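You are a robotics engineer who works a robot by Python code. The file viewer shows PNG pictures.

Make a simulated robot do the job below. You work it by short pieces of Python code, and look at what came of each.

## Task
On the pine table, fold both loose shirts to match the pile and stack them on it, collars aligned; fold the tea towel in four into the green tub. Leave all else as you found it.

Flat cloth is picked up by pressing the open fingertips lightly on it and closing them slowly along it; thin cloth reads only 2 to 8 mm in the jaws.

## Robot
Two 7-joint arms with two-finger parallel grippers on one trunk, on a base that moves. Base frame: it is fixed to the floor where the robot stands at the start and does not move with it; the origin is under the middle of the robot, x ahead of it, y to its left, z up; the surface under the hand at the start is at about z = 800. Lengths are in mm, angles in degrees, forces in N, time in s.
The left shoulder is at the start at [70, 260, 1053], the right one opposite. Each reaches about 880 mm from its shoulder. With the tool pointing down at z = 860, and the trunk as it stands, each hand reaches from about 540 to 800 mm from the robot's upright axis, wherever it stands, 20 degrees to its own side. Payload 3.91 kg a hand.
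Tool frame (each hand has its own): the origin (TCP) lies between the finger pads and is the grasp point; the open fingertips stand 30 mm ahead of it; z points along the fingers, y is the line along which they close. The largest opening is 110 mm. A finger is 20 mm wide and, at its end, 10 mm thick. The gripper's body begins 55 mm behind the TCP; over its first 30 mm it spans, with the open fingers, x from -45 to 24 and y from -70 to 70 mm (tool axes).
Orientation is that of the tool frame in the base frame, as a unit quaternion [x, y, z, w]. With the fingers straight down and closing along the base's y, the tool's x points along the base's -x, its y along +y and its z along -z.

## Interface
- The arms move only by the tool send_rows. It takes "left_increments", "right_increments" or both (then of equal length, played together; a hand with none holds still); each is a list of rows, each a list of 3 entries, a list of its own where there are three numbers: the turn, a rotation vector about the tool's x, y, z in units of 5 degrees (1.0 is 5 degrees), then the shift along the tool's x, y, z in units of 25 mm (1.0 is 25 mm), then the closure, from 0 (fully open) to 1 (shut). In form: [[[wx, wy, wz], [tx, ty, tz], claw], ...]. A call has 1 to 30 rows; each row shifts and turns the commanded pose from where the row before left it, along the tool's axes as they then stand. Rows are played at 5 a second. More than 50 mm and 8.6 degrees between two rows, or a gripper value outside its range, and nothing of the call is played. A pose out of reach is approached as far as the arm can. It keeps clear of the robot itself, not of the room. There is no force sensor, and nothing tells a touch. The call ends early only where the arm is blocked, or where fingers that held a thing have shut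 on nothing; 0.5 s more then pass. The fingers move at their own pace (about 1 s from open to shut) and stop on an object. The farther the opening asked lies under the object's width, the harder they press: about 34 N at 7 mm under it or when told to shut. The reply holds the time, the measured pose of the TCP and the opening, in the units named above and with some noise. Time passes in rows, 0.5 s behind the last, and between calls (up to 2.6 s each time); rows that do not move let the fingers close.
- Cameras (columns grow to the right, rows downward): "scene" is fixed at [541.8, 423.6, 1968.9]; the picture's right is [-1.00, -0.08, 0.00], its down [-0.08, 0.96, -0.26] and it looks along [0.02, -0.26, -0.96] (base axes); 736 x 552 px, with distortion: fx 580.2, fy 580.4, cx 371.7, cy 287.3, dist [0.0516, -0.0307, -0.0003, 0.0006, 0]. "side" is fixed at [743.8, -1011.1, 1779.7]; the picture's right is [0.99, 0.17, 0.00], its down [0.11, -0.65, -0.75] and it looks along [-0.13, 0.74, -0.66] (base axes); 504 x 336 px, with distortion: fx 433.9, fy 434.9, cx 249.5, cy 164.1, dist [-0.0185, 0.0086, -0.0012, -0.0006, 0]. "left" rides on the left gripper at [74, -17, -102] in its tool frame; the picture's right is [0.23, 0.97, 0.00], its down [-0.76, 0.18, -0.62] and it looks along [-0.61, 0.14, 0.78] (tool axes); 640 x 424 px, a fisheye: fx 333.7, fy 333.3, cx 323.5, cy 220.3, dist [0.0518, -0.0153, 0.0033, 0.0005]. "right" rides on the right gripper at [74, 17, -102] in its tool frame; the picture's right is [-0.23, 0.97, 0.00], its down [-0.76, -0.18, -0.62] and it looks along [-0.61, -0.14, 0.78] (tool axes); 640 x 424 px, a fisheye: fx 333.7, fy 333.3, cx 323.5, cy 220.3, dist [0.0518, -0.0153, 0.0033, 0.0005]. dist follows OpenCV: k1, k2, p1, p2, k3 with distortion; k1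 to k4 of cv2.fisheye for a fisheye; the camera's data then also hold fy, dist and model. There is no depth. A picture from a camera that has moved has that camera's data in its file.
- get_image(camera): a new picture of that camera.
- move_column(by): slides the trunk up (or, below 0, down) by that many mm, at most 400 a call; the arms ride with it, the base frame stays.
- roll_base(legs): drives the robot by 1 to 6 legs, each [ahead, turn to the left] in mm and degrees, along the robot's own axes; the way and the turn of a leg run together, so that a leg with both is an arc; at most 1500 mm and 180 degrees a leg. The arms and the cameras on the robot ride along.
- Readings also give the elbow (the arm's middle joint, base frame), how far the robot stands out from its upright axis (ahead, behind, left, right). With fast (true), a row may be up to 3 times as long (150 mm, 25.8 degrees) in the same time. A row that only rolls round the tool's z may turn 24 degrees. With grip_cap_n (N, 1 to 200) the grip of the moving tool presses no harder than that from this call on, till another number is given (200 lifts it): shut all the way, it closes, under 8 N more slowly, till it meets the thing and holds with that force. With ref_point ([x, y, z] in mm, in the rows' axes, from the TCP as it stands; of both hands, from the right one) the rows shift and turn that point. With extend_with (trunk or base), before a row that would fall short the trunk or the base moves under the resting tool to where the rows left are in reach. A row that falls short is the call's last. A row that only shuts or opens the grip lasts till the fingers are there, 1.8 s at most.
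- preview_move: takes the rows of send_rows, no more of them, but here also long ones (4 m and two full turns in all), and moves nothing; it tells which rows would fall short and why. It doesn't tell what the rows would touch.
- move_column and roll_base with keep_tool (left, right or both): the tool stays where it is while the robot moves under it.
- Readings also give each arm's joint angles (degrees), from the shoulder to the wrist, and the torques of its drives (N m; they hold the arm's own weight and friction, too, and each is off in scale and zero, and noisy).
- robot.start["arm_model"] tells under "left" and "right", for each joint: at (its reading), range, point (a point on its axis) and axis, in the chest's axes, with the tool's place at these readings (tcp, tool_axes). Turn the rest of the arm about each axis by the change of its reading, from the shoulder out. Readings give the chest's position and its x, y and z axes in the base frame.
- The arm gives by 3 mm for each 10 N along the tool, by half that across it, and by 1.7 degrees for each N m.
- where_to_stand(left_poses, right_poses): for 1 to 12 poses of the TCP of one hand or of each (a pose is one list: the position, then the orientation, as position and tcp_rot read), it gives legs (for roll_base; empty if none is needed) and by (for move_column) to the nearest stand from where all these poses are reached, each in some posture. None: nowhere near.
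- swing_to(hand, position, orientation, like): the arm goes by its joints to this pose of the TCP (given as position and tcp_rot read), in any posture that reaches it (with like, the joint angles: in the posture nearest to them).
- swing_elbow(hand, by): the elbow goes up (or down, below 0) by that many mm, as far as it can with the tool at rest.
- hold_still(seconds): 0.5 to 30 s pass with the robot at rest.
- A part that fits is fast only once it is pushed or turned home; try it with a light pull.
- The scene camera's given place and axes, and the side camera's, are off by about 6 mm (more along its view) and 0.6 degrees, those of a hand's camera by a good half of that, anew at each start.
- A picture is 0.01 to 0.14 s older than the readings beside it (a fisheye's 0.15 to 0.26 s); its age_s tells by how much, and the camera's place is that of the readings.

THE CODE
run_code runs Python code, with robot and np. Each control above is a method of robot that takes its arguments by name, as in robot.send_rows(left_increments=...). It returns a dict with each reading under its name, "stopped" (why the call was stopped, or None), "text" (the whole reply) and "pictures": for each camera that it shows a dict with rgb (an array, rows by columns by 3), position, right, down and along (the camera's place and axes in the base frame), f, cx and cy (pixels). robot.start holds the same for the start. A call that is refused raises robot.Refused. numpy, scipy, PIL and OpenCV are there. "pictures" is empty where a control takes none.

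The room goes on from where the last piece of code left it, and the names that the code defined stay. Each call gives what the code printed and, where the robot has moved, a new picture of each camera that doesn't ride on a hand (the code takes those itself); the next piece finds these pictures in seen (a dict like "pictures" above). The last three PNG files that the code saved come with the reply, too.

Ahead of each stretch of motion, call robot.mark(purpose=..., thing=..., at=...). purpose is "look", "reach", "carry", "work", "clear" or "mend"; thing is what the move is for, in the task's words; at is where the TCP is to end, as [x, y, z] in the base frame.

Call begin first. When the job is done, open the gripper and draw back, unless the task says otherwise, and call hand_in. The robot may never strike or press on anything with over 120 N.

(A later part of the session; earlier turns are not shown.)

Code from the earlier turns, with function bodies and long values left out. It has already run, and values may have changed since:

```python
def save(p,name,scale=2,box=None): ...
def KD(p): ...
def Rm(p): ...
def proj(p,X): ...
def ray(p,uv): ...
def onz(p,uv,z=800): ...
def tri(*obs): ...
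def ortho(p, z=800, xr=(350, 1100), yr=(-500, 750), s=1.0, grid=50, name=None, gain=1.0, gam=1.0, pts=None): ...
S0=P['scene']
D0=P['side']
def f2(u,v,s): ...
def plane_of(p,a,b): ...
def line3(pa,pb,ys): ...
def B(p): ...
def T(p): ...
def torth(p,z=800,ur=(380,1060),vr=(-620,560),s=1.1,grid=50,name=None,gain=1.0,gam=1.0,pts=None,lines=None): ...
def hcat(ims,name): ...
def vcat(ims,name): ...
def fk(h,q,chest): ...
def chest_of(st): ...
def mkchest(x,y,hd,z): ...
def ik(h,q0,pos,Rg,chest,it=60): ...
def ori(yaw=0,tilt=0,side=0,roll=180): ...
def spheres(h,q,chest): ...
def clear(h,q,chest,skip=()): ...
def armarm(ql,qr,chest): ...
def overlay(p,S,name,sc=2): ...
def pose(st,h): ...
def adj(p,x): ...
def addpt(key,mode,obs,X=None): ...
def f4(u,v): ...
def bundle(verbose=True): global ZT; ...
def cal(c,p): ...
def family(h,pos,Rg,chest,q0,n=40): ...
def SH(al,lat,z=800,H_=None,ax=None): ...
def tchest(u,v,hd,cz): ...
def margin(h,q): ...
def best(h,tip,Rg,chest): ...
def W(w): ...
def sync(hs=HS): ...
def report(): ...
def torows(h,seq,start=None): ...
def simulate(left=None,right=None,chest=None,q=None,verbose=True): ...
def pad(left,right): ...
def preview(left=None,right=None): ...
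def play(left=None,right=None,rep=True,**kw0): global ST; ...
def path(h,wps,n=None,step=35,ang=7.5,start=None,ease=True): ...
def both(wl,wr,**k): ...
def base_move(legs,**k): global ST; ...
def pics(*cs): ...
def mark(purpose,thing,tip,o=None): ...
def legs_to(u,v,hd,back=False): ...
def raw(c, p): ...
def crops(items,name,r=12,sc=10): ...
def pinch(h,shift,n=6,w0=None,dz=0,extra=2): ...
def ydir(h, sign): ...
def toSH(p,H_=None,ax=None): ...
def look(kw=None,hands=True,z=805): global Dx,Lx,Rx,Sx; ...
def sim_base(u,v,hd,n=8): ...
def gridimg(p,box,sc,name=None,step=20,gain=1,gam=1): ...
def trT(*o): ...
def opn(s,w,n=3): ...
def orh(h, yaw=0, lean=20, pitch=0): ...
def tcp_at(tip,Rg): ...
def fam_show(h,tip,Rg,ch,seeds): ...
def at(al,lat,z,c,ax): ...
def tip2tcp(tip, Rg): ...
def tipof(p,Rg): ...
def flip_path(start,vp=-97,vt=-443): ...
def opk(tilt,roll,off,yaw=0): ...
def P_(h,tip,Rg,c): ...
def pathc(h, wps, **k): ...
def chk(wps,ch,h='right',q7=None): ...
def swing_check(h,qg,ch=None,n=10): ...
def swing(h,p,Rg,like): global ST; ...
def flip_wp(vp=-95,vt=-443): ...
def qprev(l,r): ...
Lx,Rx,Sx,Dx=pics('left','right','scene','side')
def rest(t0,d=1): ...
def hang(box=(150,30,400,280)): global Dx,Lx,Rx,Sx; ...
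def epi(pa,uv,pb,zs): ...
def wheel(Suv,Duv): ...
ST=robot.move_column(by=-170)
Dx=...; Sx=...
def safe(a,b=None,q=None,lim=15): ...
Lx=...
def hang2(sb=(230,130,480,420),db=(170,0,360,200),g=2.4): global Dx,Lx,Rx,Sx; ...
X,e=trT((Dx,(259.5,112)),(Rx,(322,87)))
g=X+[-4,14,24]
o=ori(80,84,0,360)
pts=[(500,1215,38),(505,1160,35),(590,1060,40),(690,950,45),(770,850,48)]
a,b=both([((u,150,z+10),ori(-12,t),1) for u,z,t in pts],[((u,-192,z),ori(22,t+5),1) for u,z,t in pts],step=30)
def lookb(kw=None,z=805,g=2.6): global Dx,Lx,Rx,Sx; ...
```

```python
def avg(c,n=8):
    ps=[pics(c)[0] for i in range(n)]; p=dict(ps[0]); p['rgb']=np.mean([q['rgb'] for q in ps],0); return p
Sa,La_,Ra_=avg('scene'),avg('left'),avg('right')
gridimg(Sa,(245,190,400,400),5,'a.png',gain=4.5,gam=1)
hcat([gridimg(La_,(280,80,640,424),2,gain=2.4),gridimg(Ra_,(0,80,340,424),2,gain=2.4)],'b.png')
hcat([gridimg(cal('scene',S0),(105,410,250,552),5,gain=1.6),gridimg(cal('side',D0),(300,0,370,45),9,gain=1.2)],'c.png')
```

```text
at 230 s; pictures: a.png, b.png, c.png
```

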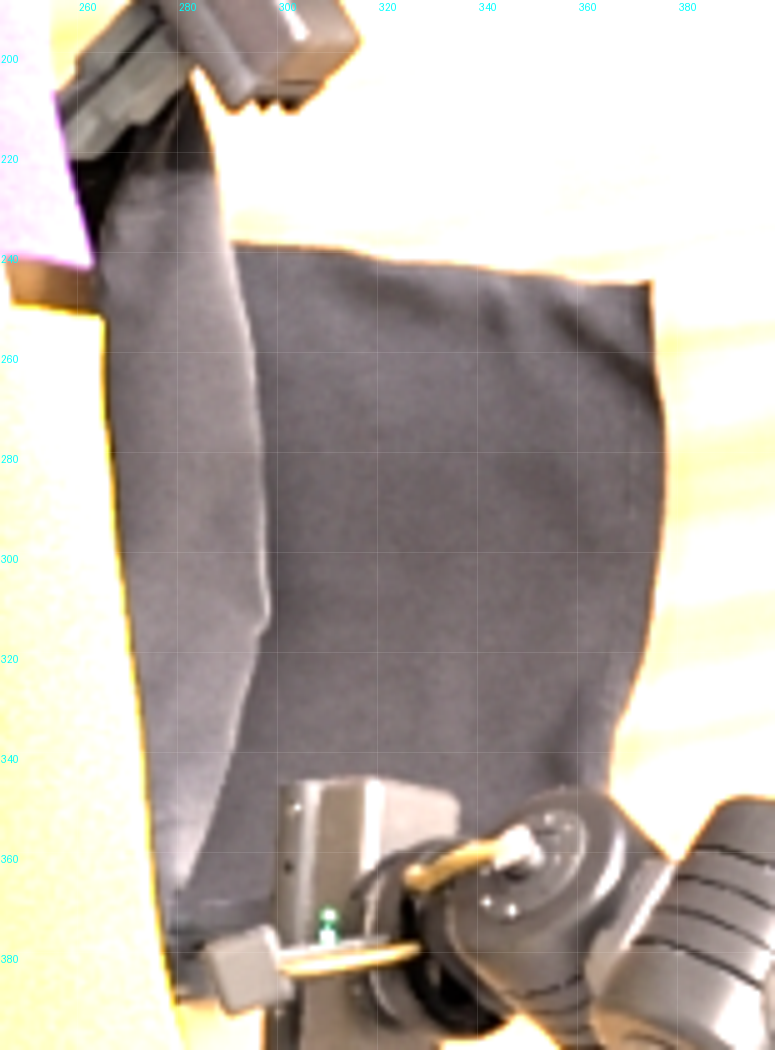

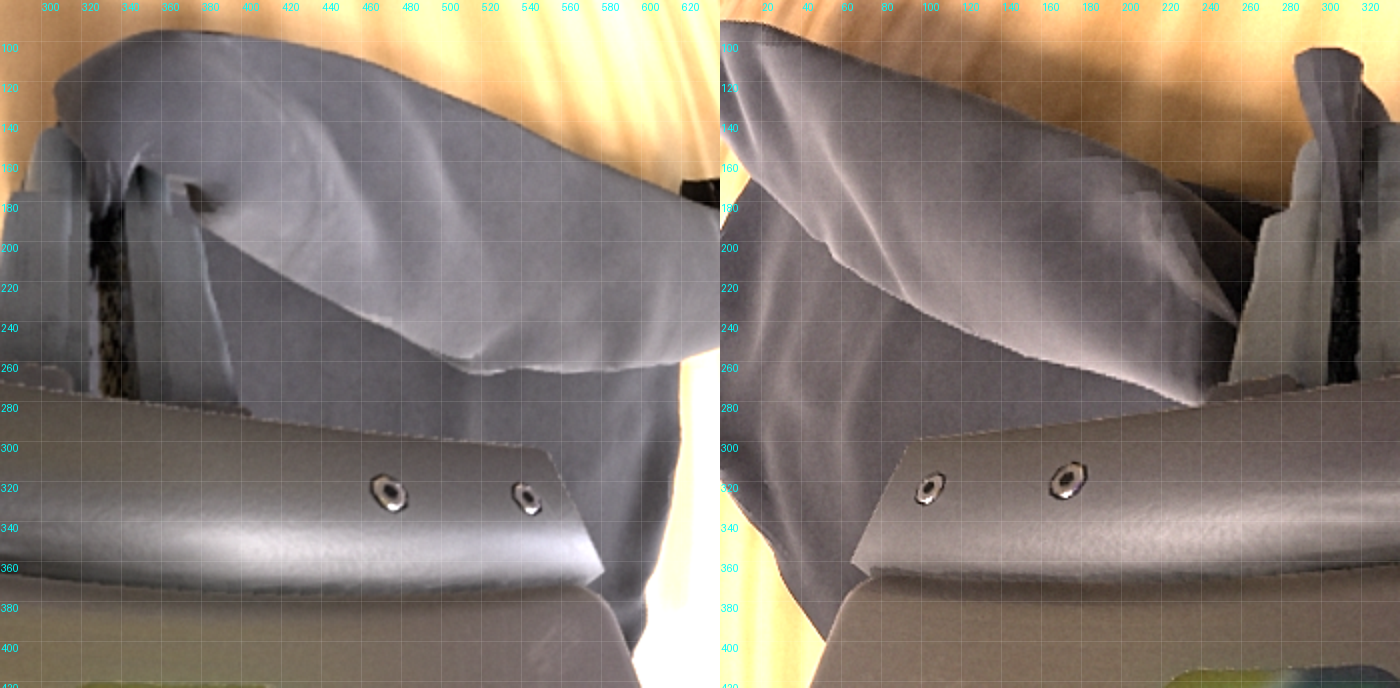

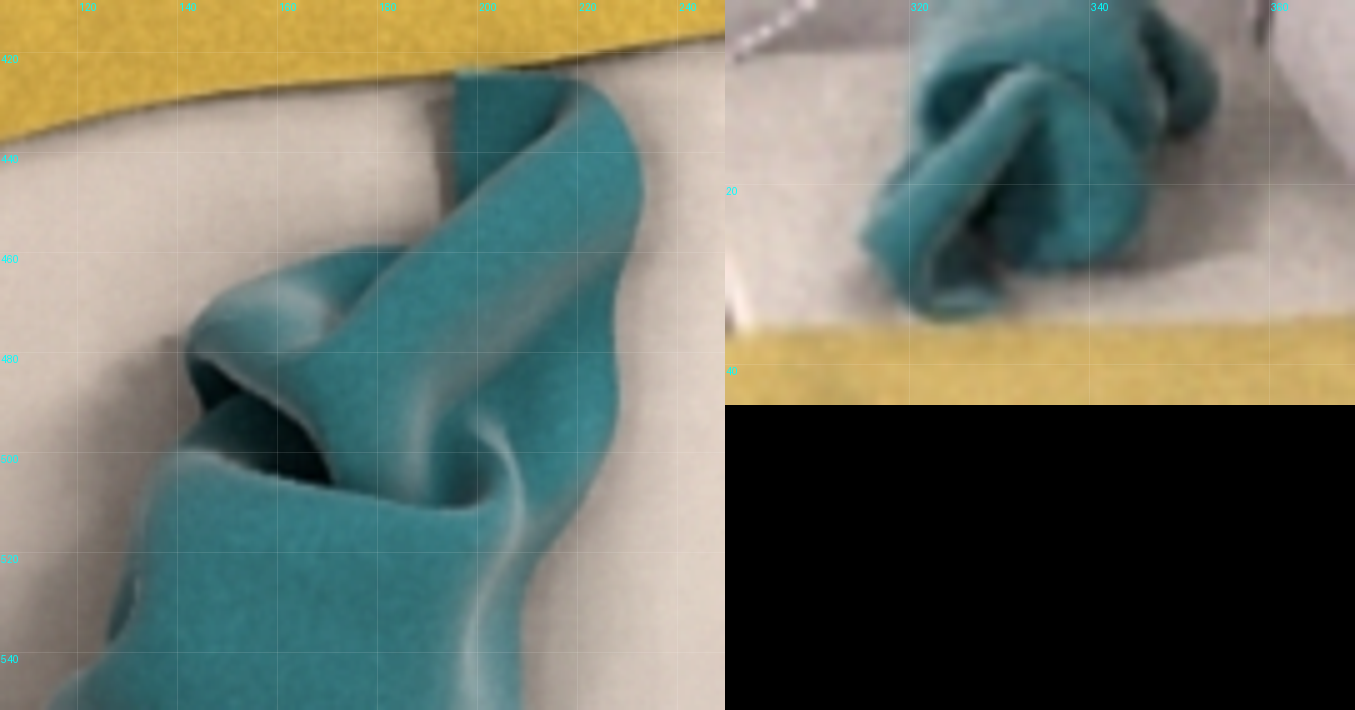

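```python
report()
Lx,Rx,Sx,Dx=pics('left','right','scene','side')
import inspect
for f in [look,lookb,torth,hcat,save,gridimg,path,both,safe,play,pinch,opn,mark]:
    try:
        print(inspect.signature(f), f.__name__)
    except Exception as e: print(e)
from PIL import Image
def bright(im,g=0.5):
    return (255*(im/255.)**g).astype(np.uint8)
Image.fromarray(bright(Sx['rgb'],0.6)).resize((1472,1104),Image.LANCZOS).save('a.png')
Image.fromarray(np.hstack([bright(Lx['rgb'],0.55),bright(Rx['rgb'],0.55)])).save('b.png')
Image.fromarray(bright(Dx['rgb'],0.6)).resize((1512,1008),Image.LANCZOS).save('c.png')
```

```text
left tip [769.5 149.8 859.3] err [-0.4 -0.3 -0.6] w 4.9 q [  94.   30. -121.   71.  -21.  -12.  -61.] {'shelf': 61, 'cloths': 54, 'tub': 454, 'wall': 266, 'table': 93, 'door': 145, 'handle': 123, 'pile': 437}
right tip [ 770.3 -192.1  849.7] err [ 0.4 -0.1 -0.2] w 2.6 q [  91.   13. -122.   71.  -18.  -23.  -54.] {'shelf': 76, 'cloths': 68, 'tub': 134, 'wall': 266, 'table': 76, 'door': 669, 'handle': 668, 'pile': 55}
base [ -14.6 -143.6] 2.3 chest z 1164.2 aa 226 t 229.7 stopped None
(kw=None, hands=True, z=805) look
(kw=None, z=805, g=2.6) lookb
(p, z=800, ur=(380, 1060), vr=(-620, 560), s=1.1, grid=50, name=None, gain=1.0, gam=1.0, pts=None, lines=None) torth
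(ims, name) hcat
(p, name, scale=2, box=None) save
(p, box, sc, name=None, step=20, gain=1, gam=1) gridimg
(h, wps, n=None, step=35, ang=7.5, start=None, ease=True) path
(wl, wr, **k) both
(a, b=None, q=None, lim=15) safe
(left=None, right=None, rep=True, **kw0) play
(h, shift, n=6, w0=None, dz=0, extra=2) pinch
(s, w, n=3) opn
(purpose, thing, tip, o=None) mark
at 230 s; pictures: a.png, b.png, c.png
```

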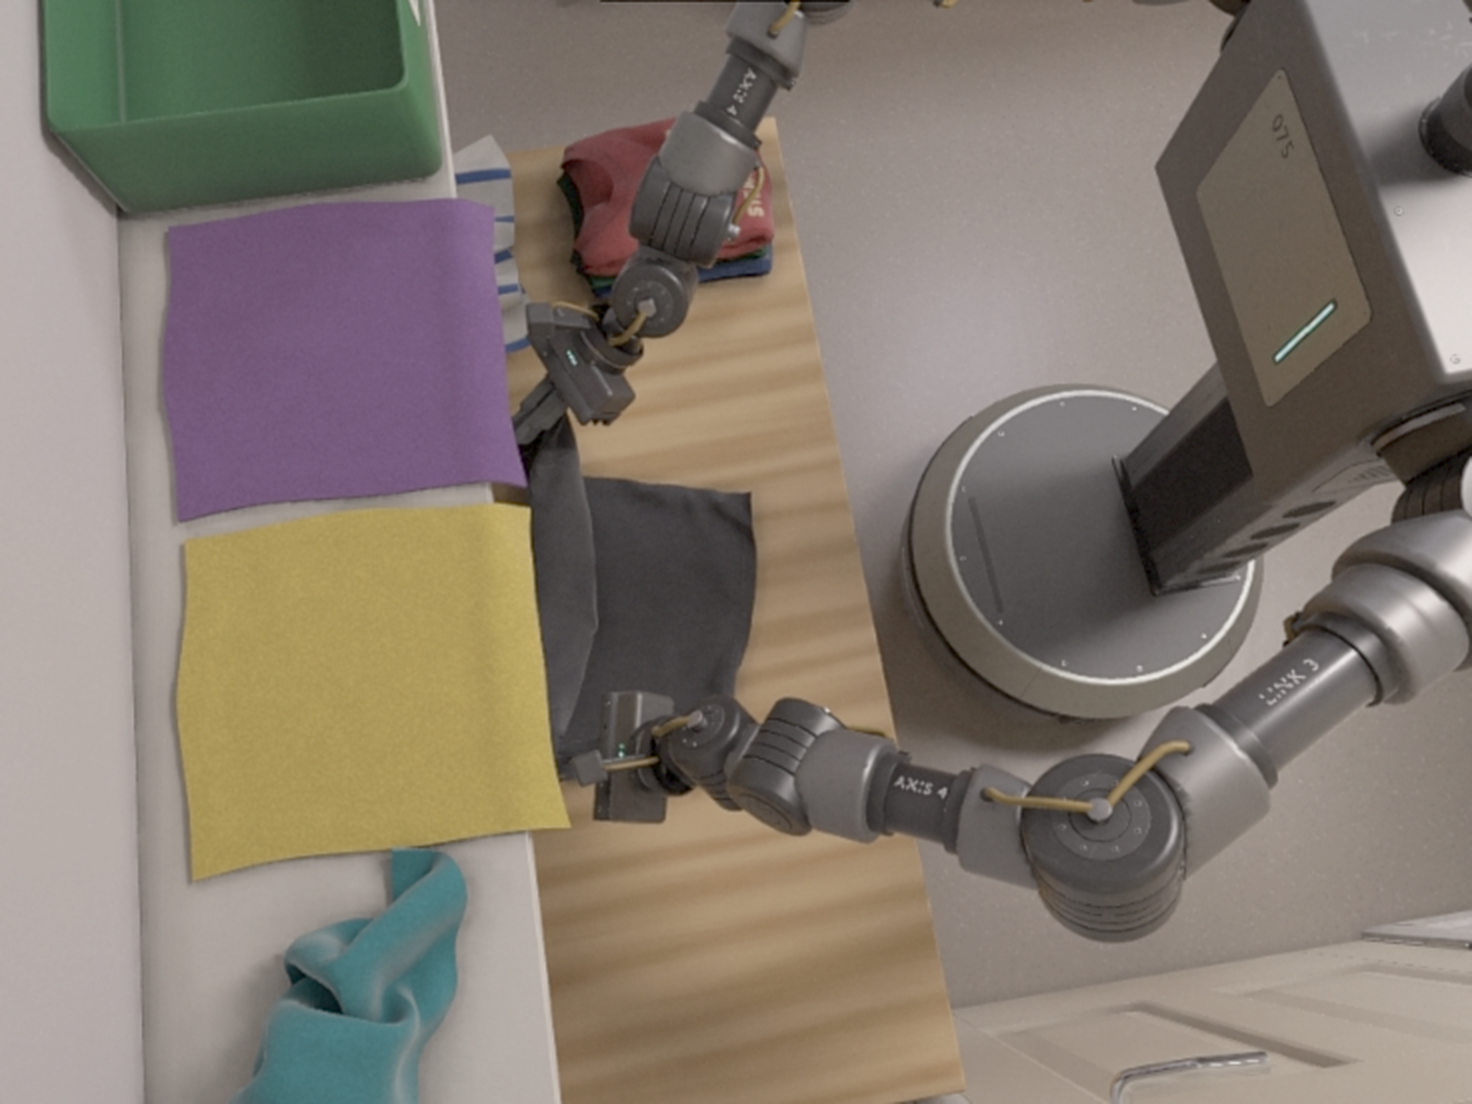

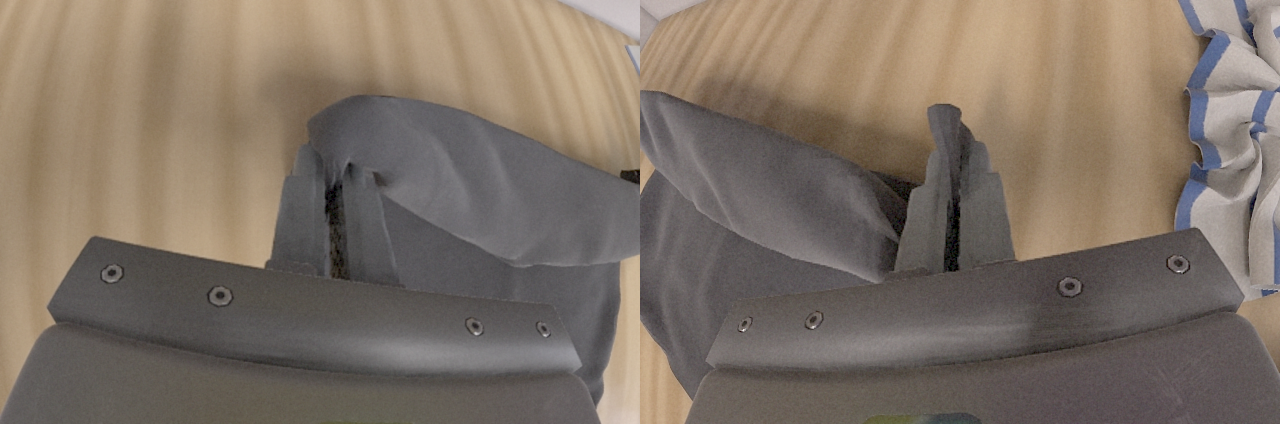

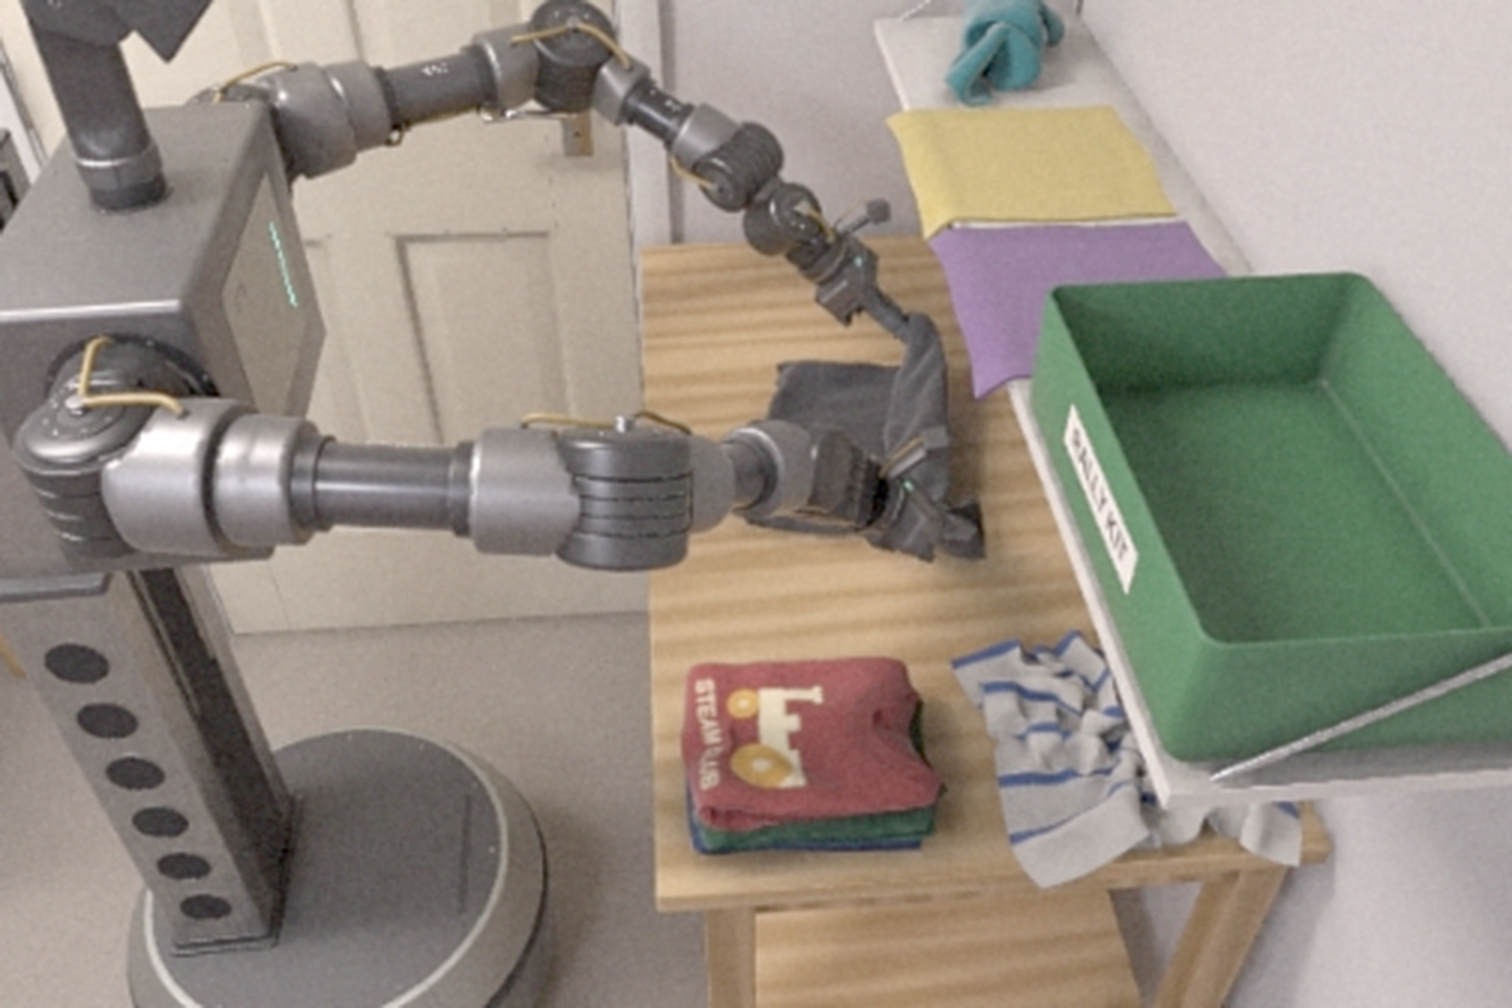

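```python
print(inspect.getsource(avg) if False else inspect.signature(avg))
A={}
for c in ['scene','side','left','right']:
    A[c]=avg(c)
print(type(A['scene']), A['scene'].keys() if isinstance(A['scene'],dict) else A['scene'].shape)
def rgb(x): return x['rgb'] if isinstance(x,dict) else x
def crop(im,box,sc,g=0.6,lo=None,hi=None):
    x0,y0,x1,y1=box
    a=np.asarray(im,float)[y0:y1,x0:x1]
    if lo is not None:
        a=np.clip((a-lo)/(hi-lo),0,1)*255
    a=(255*(a/255.)**g).astype(np.uint8)
    return Image.fromarray(a).resize((int((x1-x0)*sc),int((y1-y0)*sc)),Image.BICUBIC)
crop(rgb(A['scene']),(240,190,400,400),5,1.0,5,60).save('a.png')
crop(rgb(A['scene']),(70,380,300,552),5,0.8).save('b.png')
crop(rgb(A['side']),(270,0,400,90),9,0.8).save('c.png')
for px in [(93,270),(96,440),(284,413),(265,252)]:
    print(px,onz(Sx,px,1130).round(0))
```

```text
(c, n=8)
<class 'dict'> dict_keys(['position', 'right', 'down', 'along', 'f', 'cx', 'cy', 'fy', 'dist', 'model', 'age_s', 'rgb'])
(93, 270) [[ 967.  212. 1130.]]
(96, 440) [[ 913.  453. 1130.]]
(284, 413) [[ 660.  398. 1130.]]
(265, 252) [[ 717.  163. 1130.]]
at 230 s; pictures: a.png, b.png, c.png
```

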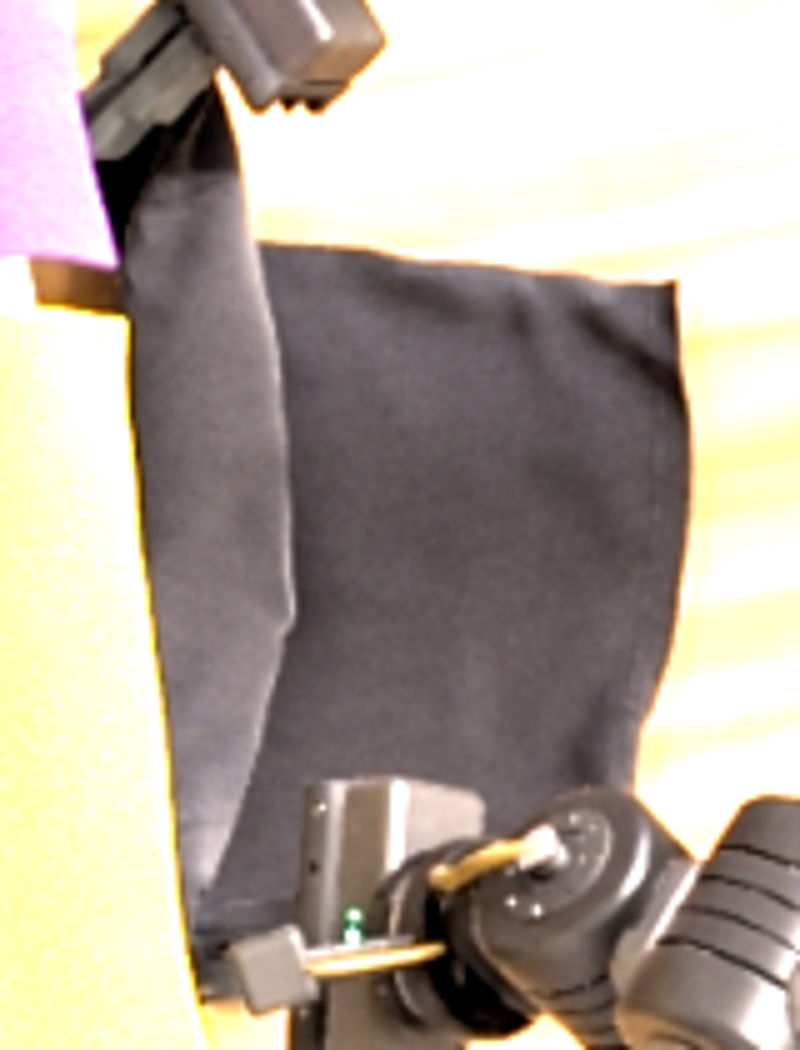

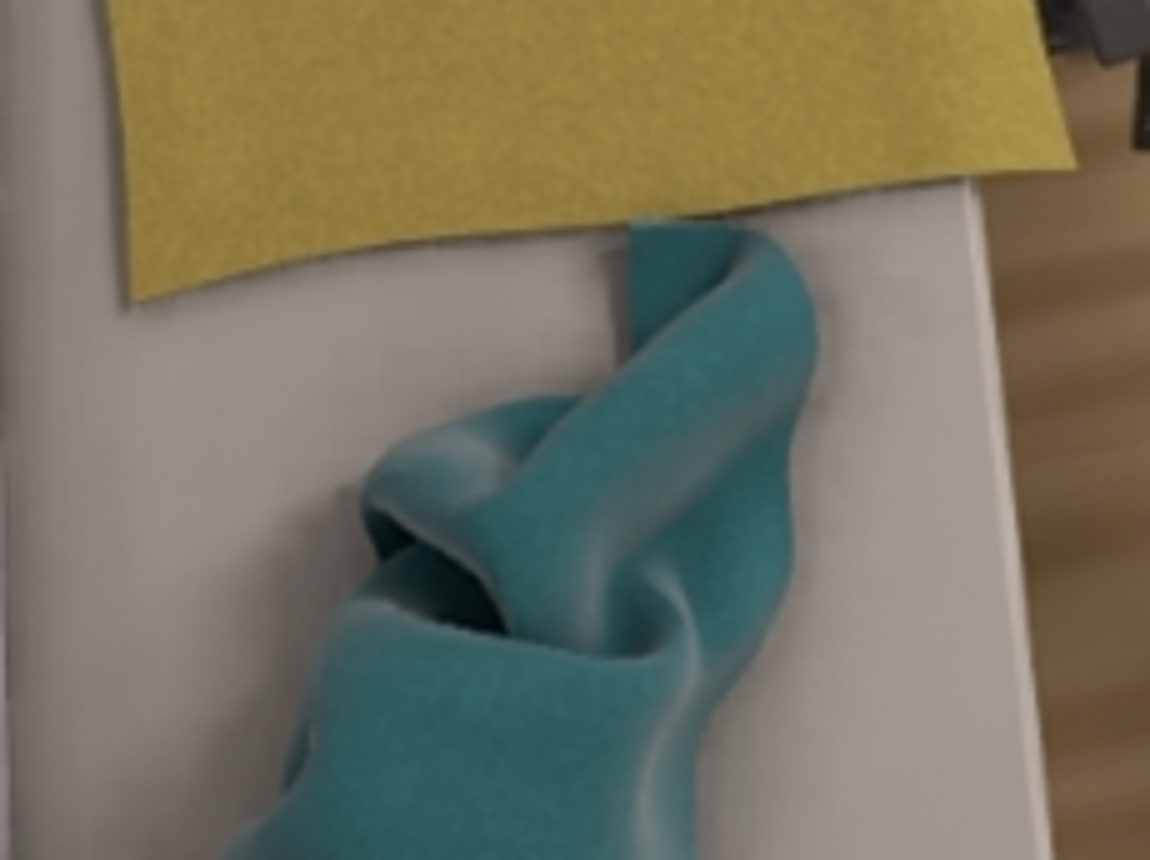

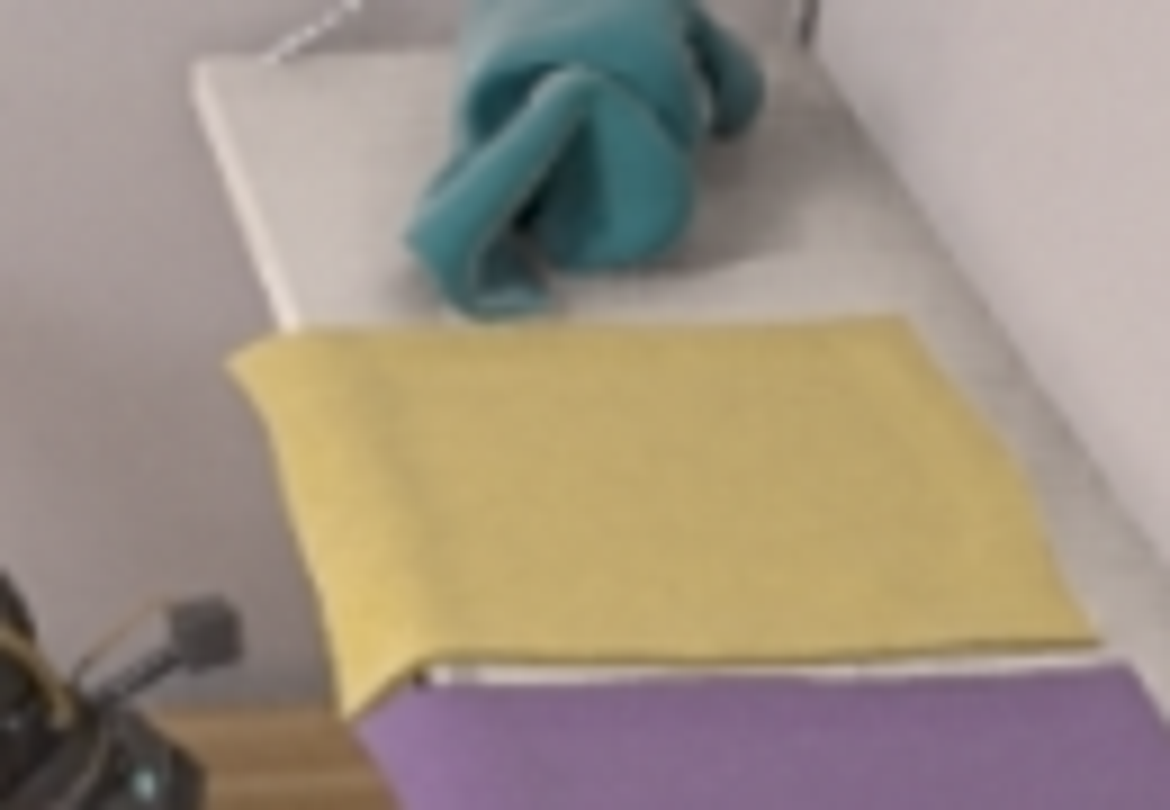

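```python
crop(rgb(A['left']),(290,70,640,420),3,1.0,10,90).save('a.png')
crop(rgb(A['right']),(0,70,350,420),3,1.0,10,90).save('b.png')
crop(rgb(A['side']),(240,90,340,195),9,1.0,10,110).save('c.png')
print(trT((Sx,(298,315)),(Lx,(520,266))))
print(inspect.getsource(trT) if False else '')
```

```text
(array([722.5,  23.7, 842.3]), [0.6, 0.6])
at 230 s; pictures: a.png, b.png, c.png
```

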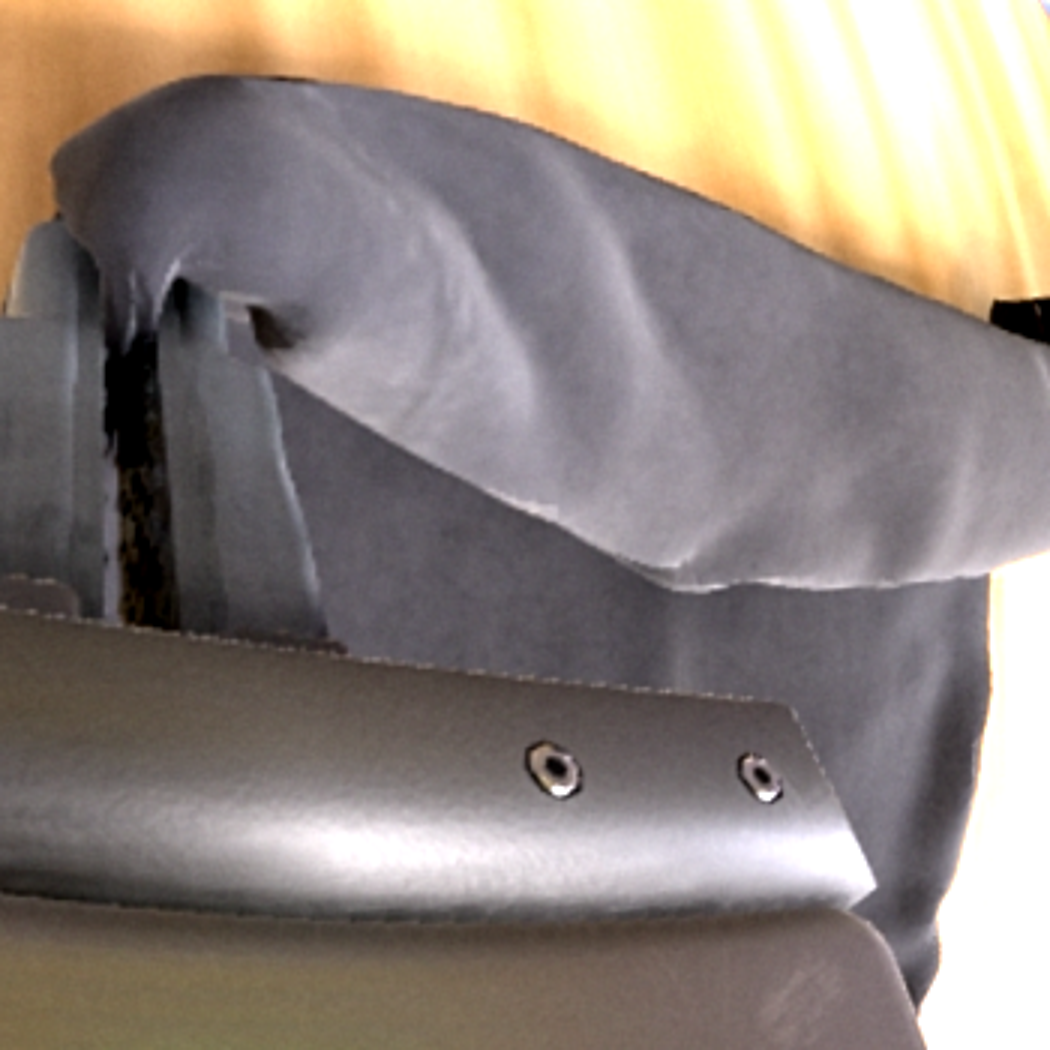

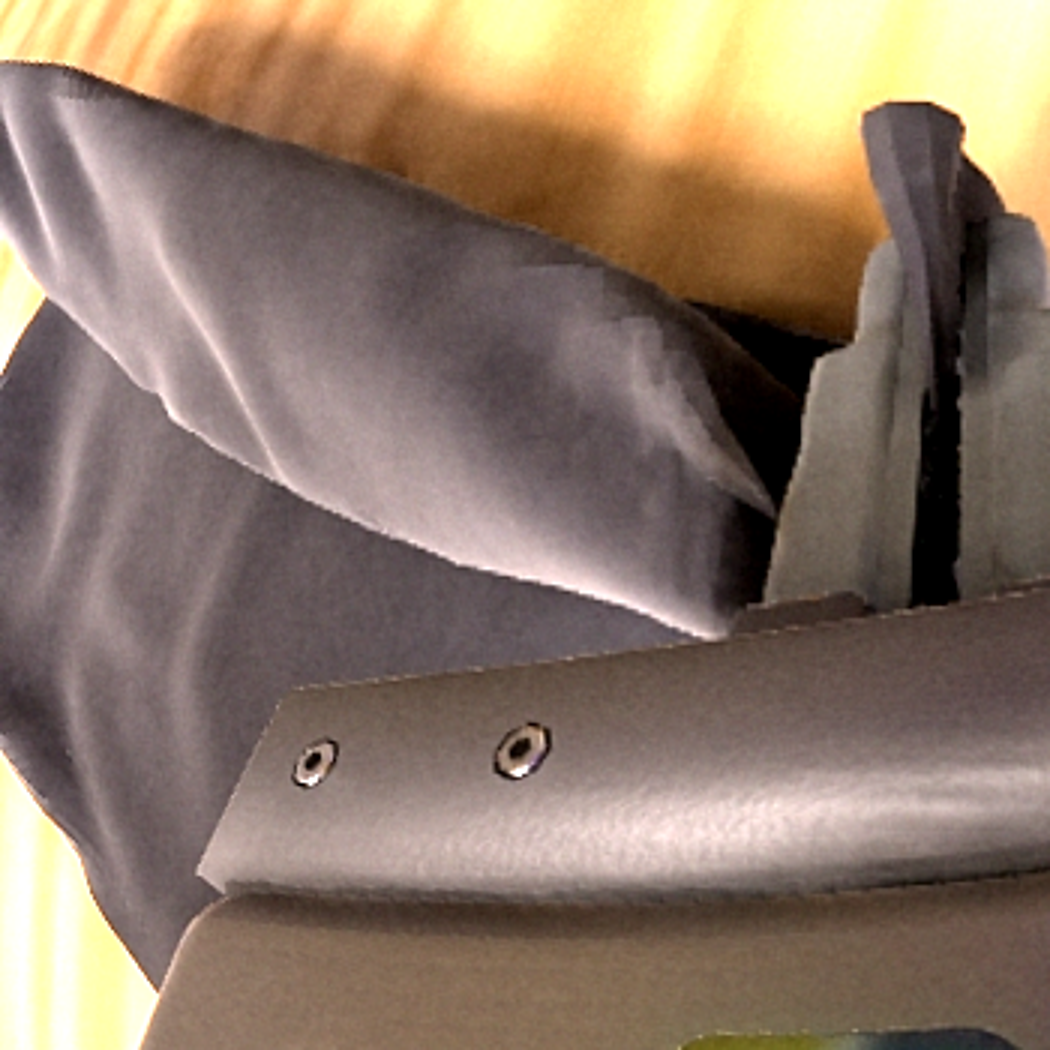

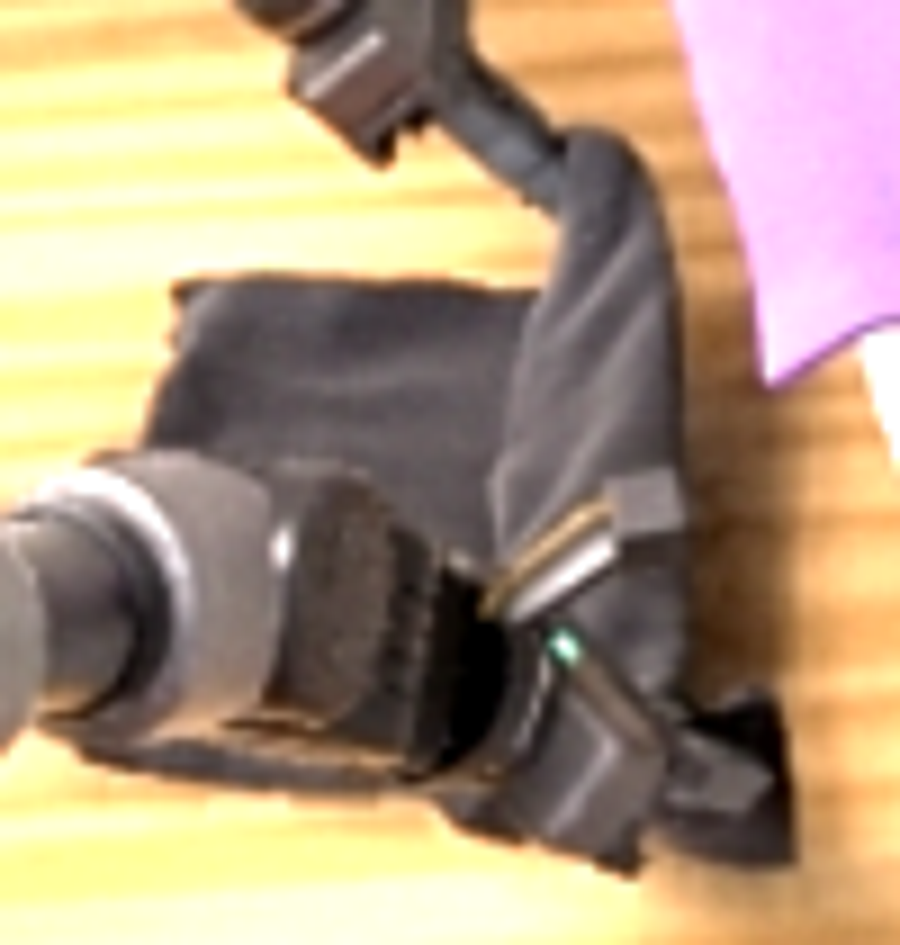

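```python
mark('work','black shirt',(775,195,835))
a,b=both([((775,195,838),(-12,48),None)],[((775,-232,836),(20,53),None)],step=12)
if safe(a,b): play(a,b)
Lx,Rx,Sx,Dx=pics('left','right','scene','side')
crop(Sx['rgb'],(230,170,410,420),4,1.0,5,70).save('a.png')
Image.fromarray(np.hstack([bright(Lx['rgb'],0.55),bright(Rx['rgb'],0.55)])).save('b.png')
crop(Dx['rgb'],(230,80,350,210),7,1.0,10,120).save('c.png')
```

```text
n 6 {'l.marg': (24, 4), 'r.pile': (15, 5), 'r.marg': (23, 5)} {'left': array([  91.,   33., -123.,   66.,  -17.,   -7.,  -65.]), 'right': array([  90.,   17., -124.,   72.,  -16.,  -23.,  -56.])}
preview: every row is in reach
left tip [774.4 190.2 837.7] err [-0.5 -4.7 -0.2] w 5.2 q [  91.   33. -122.   66.  -17.   -7.  -66.] {'shelf': 81, 'cloths': 76, 'tub': 500, 'wall': 261, 'table': 71, 'door': 133, 'handle': 103, 'pile': 477}
right tip [ 775.1 -228.8  836.3] err [0.  3.  0.3] w 3.1 q [  90.   17. -123.   72.  -16.  -23.  -56.] {'shelf': 90, 'cloths': 83, 'tub': 128, 'wall': 263, 'table': 61, 'door': 702, 'handle': 702, 'pile': 18}
base [ -14.6 -143.6] 2.3 chest z 1164.1 aa 301 t 231.9 stopped None
at 232 s; pictures: scene, side, a.png, b.png, c.png
```

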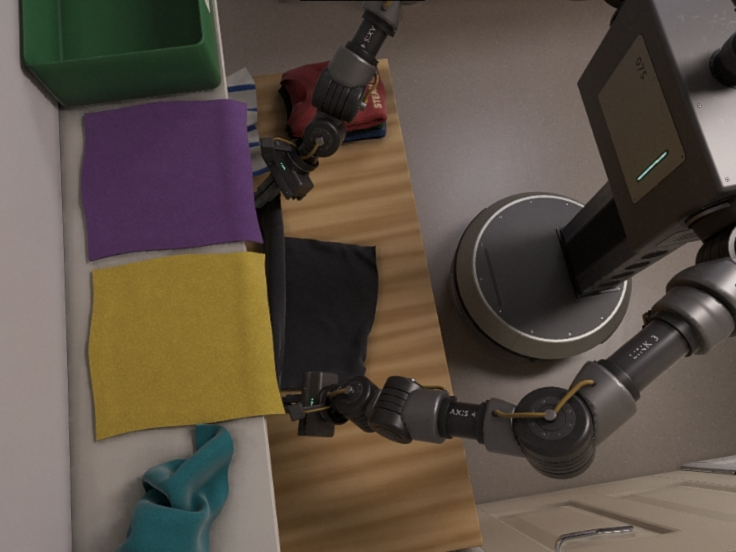

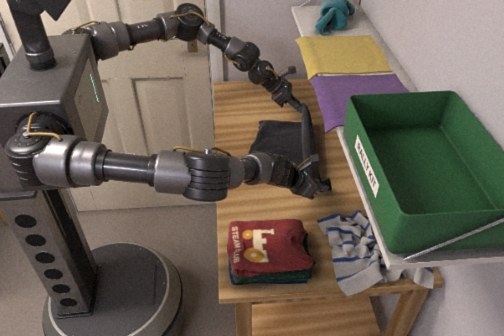

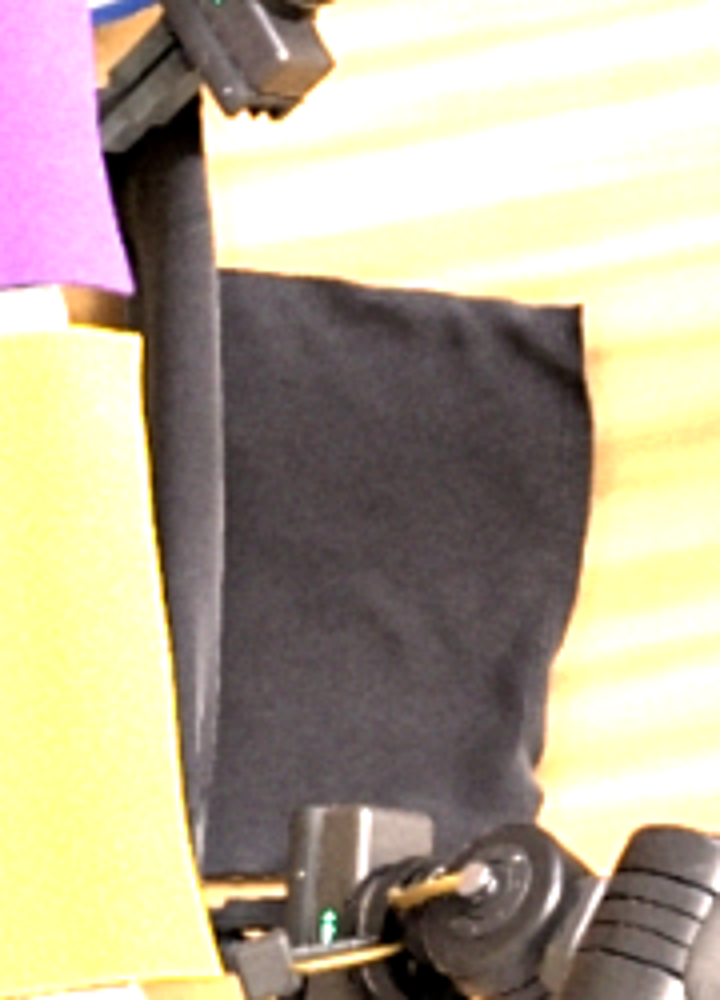

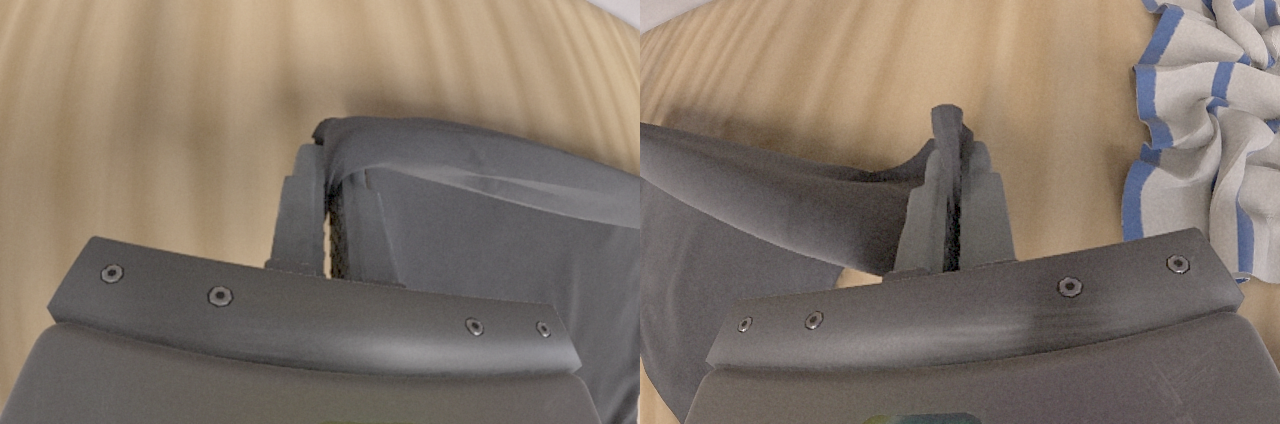

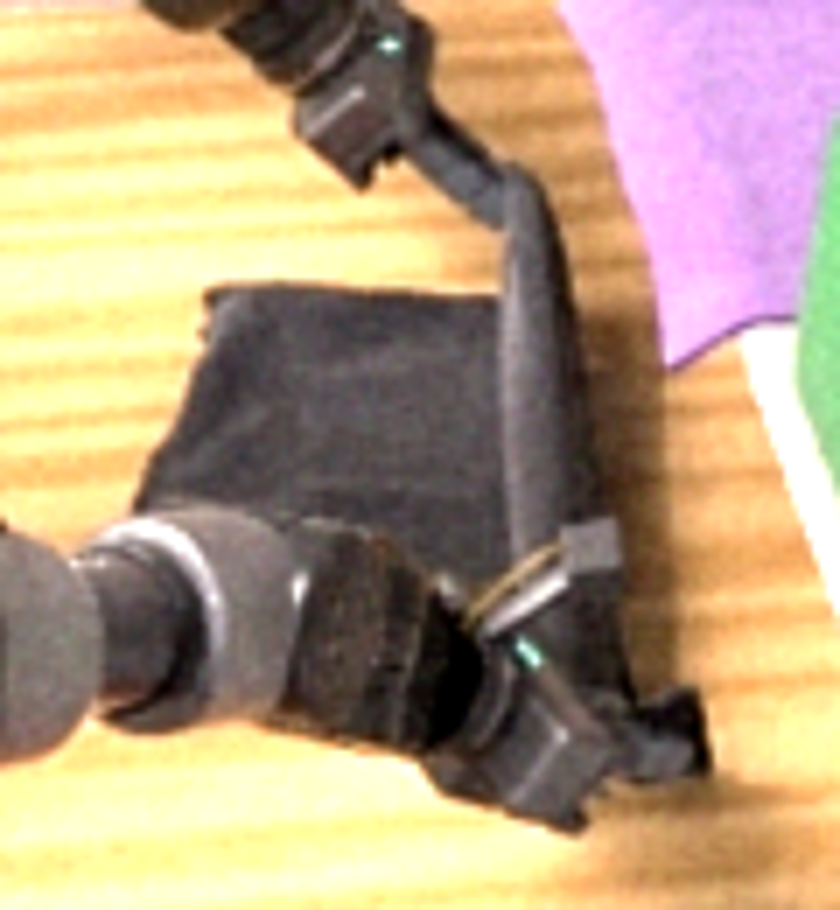

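```python
mark('clear','black shirt',(690,185,920))
a,b=both([((777,182,812),(-12,48),None)],[((777,-212,814),(18,48),None)],step=12)
a2=path('left',[((777,182,812),(-12,48),W(40))],n=3,start=a[-1])+[None]*0
b2=path('right',[((777,-212,814),(18,48),W(40))],n=3,start=b[-1])
a2=a2+[a2[-1]]*2; b2=b2+[b2[-1]]*2
a3=path('left',[((765,185,860),(-12,46),W(40)),((690,185,920),(-14,38),W(44))],n=8,start=a2[-1])
b3=path('right',[((765,-212,862),(18,46),W(40)),((690,-170,920),(16,38),W(44))],n=8,start=b2[-1])
aa=a+a2+a3; bb=b+b2+b3
print(len(aa),len(bb))
if safe(aa,bb,lim=8): play(aa,bb)
Lx,Rx,Sx,Dx=pics('left','right','scene','side')
Image.fromarray(np.hstack([bright(Lx['rgb'],0.55),bright(Rx['rgb'],0.55)])).resize((1920,636),Image.LANCZOS).save('b.png')
crop(Dx['rgb'],(230,80,350,210),7,1.0,10,120).save('c.png')
```

```text
16 16
n 16 {'l.shelf': (37, 12), 'l.cloths': (14, 13), 'l.table': (45, 2), 'l.marg': (25, 0), 'r.shelf': (34, 12), 'r.cloths': (11, 13), 'r.table': (47, 2), 'r.pile': (21, 0), 'r.marg': (24, 0)} {'left': array([ 106.,   40., -122.,   88.,  -37.,   -7.,  -57.]), 'right': array([ 103.,   10., -113.,   82.,  -51.,  -17.,  -32.])}
preview: every row is in reach
left tip [689.7 184.3 919.4] err [-0.3 -0.8 -0.6] w 43.2 q [ 106.   40. -121.   88.  -38.   -8.  -57.] {'shelf': 57, 'cloths': 27, 'tub': 477, 'wall': 330, 'table': 165, 'door': 94, 'handle': 139, 'pile': 483}
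right tip [ 690.4 -170.1  919.9] err [ 0.3 -0.1 -0.1] w 42.6 q [ 103.   10. -114.   82.  -50.  -17.  -32.] {'shelf': 56, 'cloths': 26, 'tub': 138, 'wall': 329, 'table': 165, 'door': 632, 'handle': 609, 'pile': 133}
base [ -14.6 -143.6] 2.3 chest z 1165.4 aa 222 t 241.3 stopped None
at 241 s; pictures: scene, side, b.png, c.png
```

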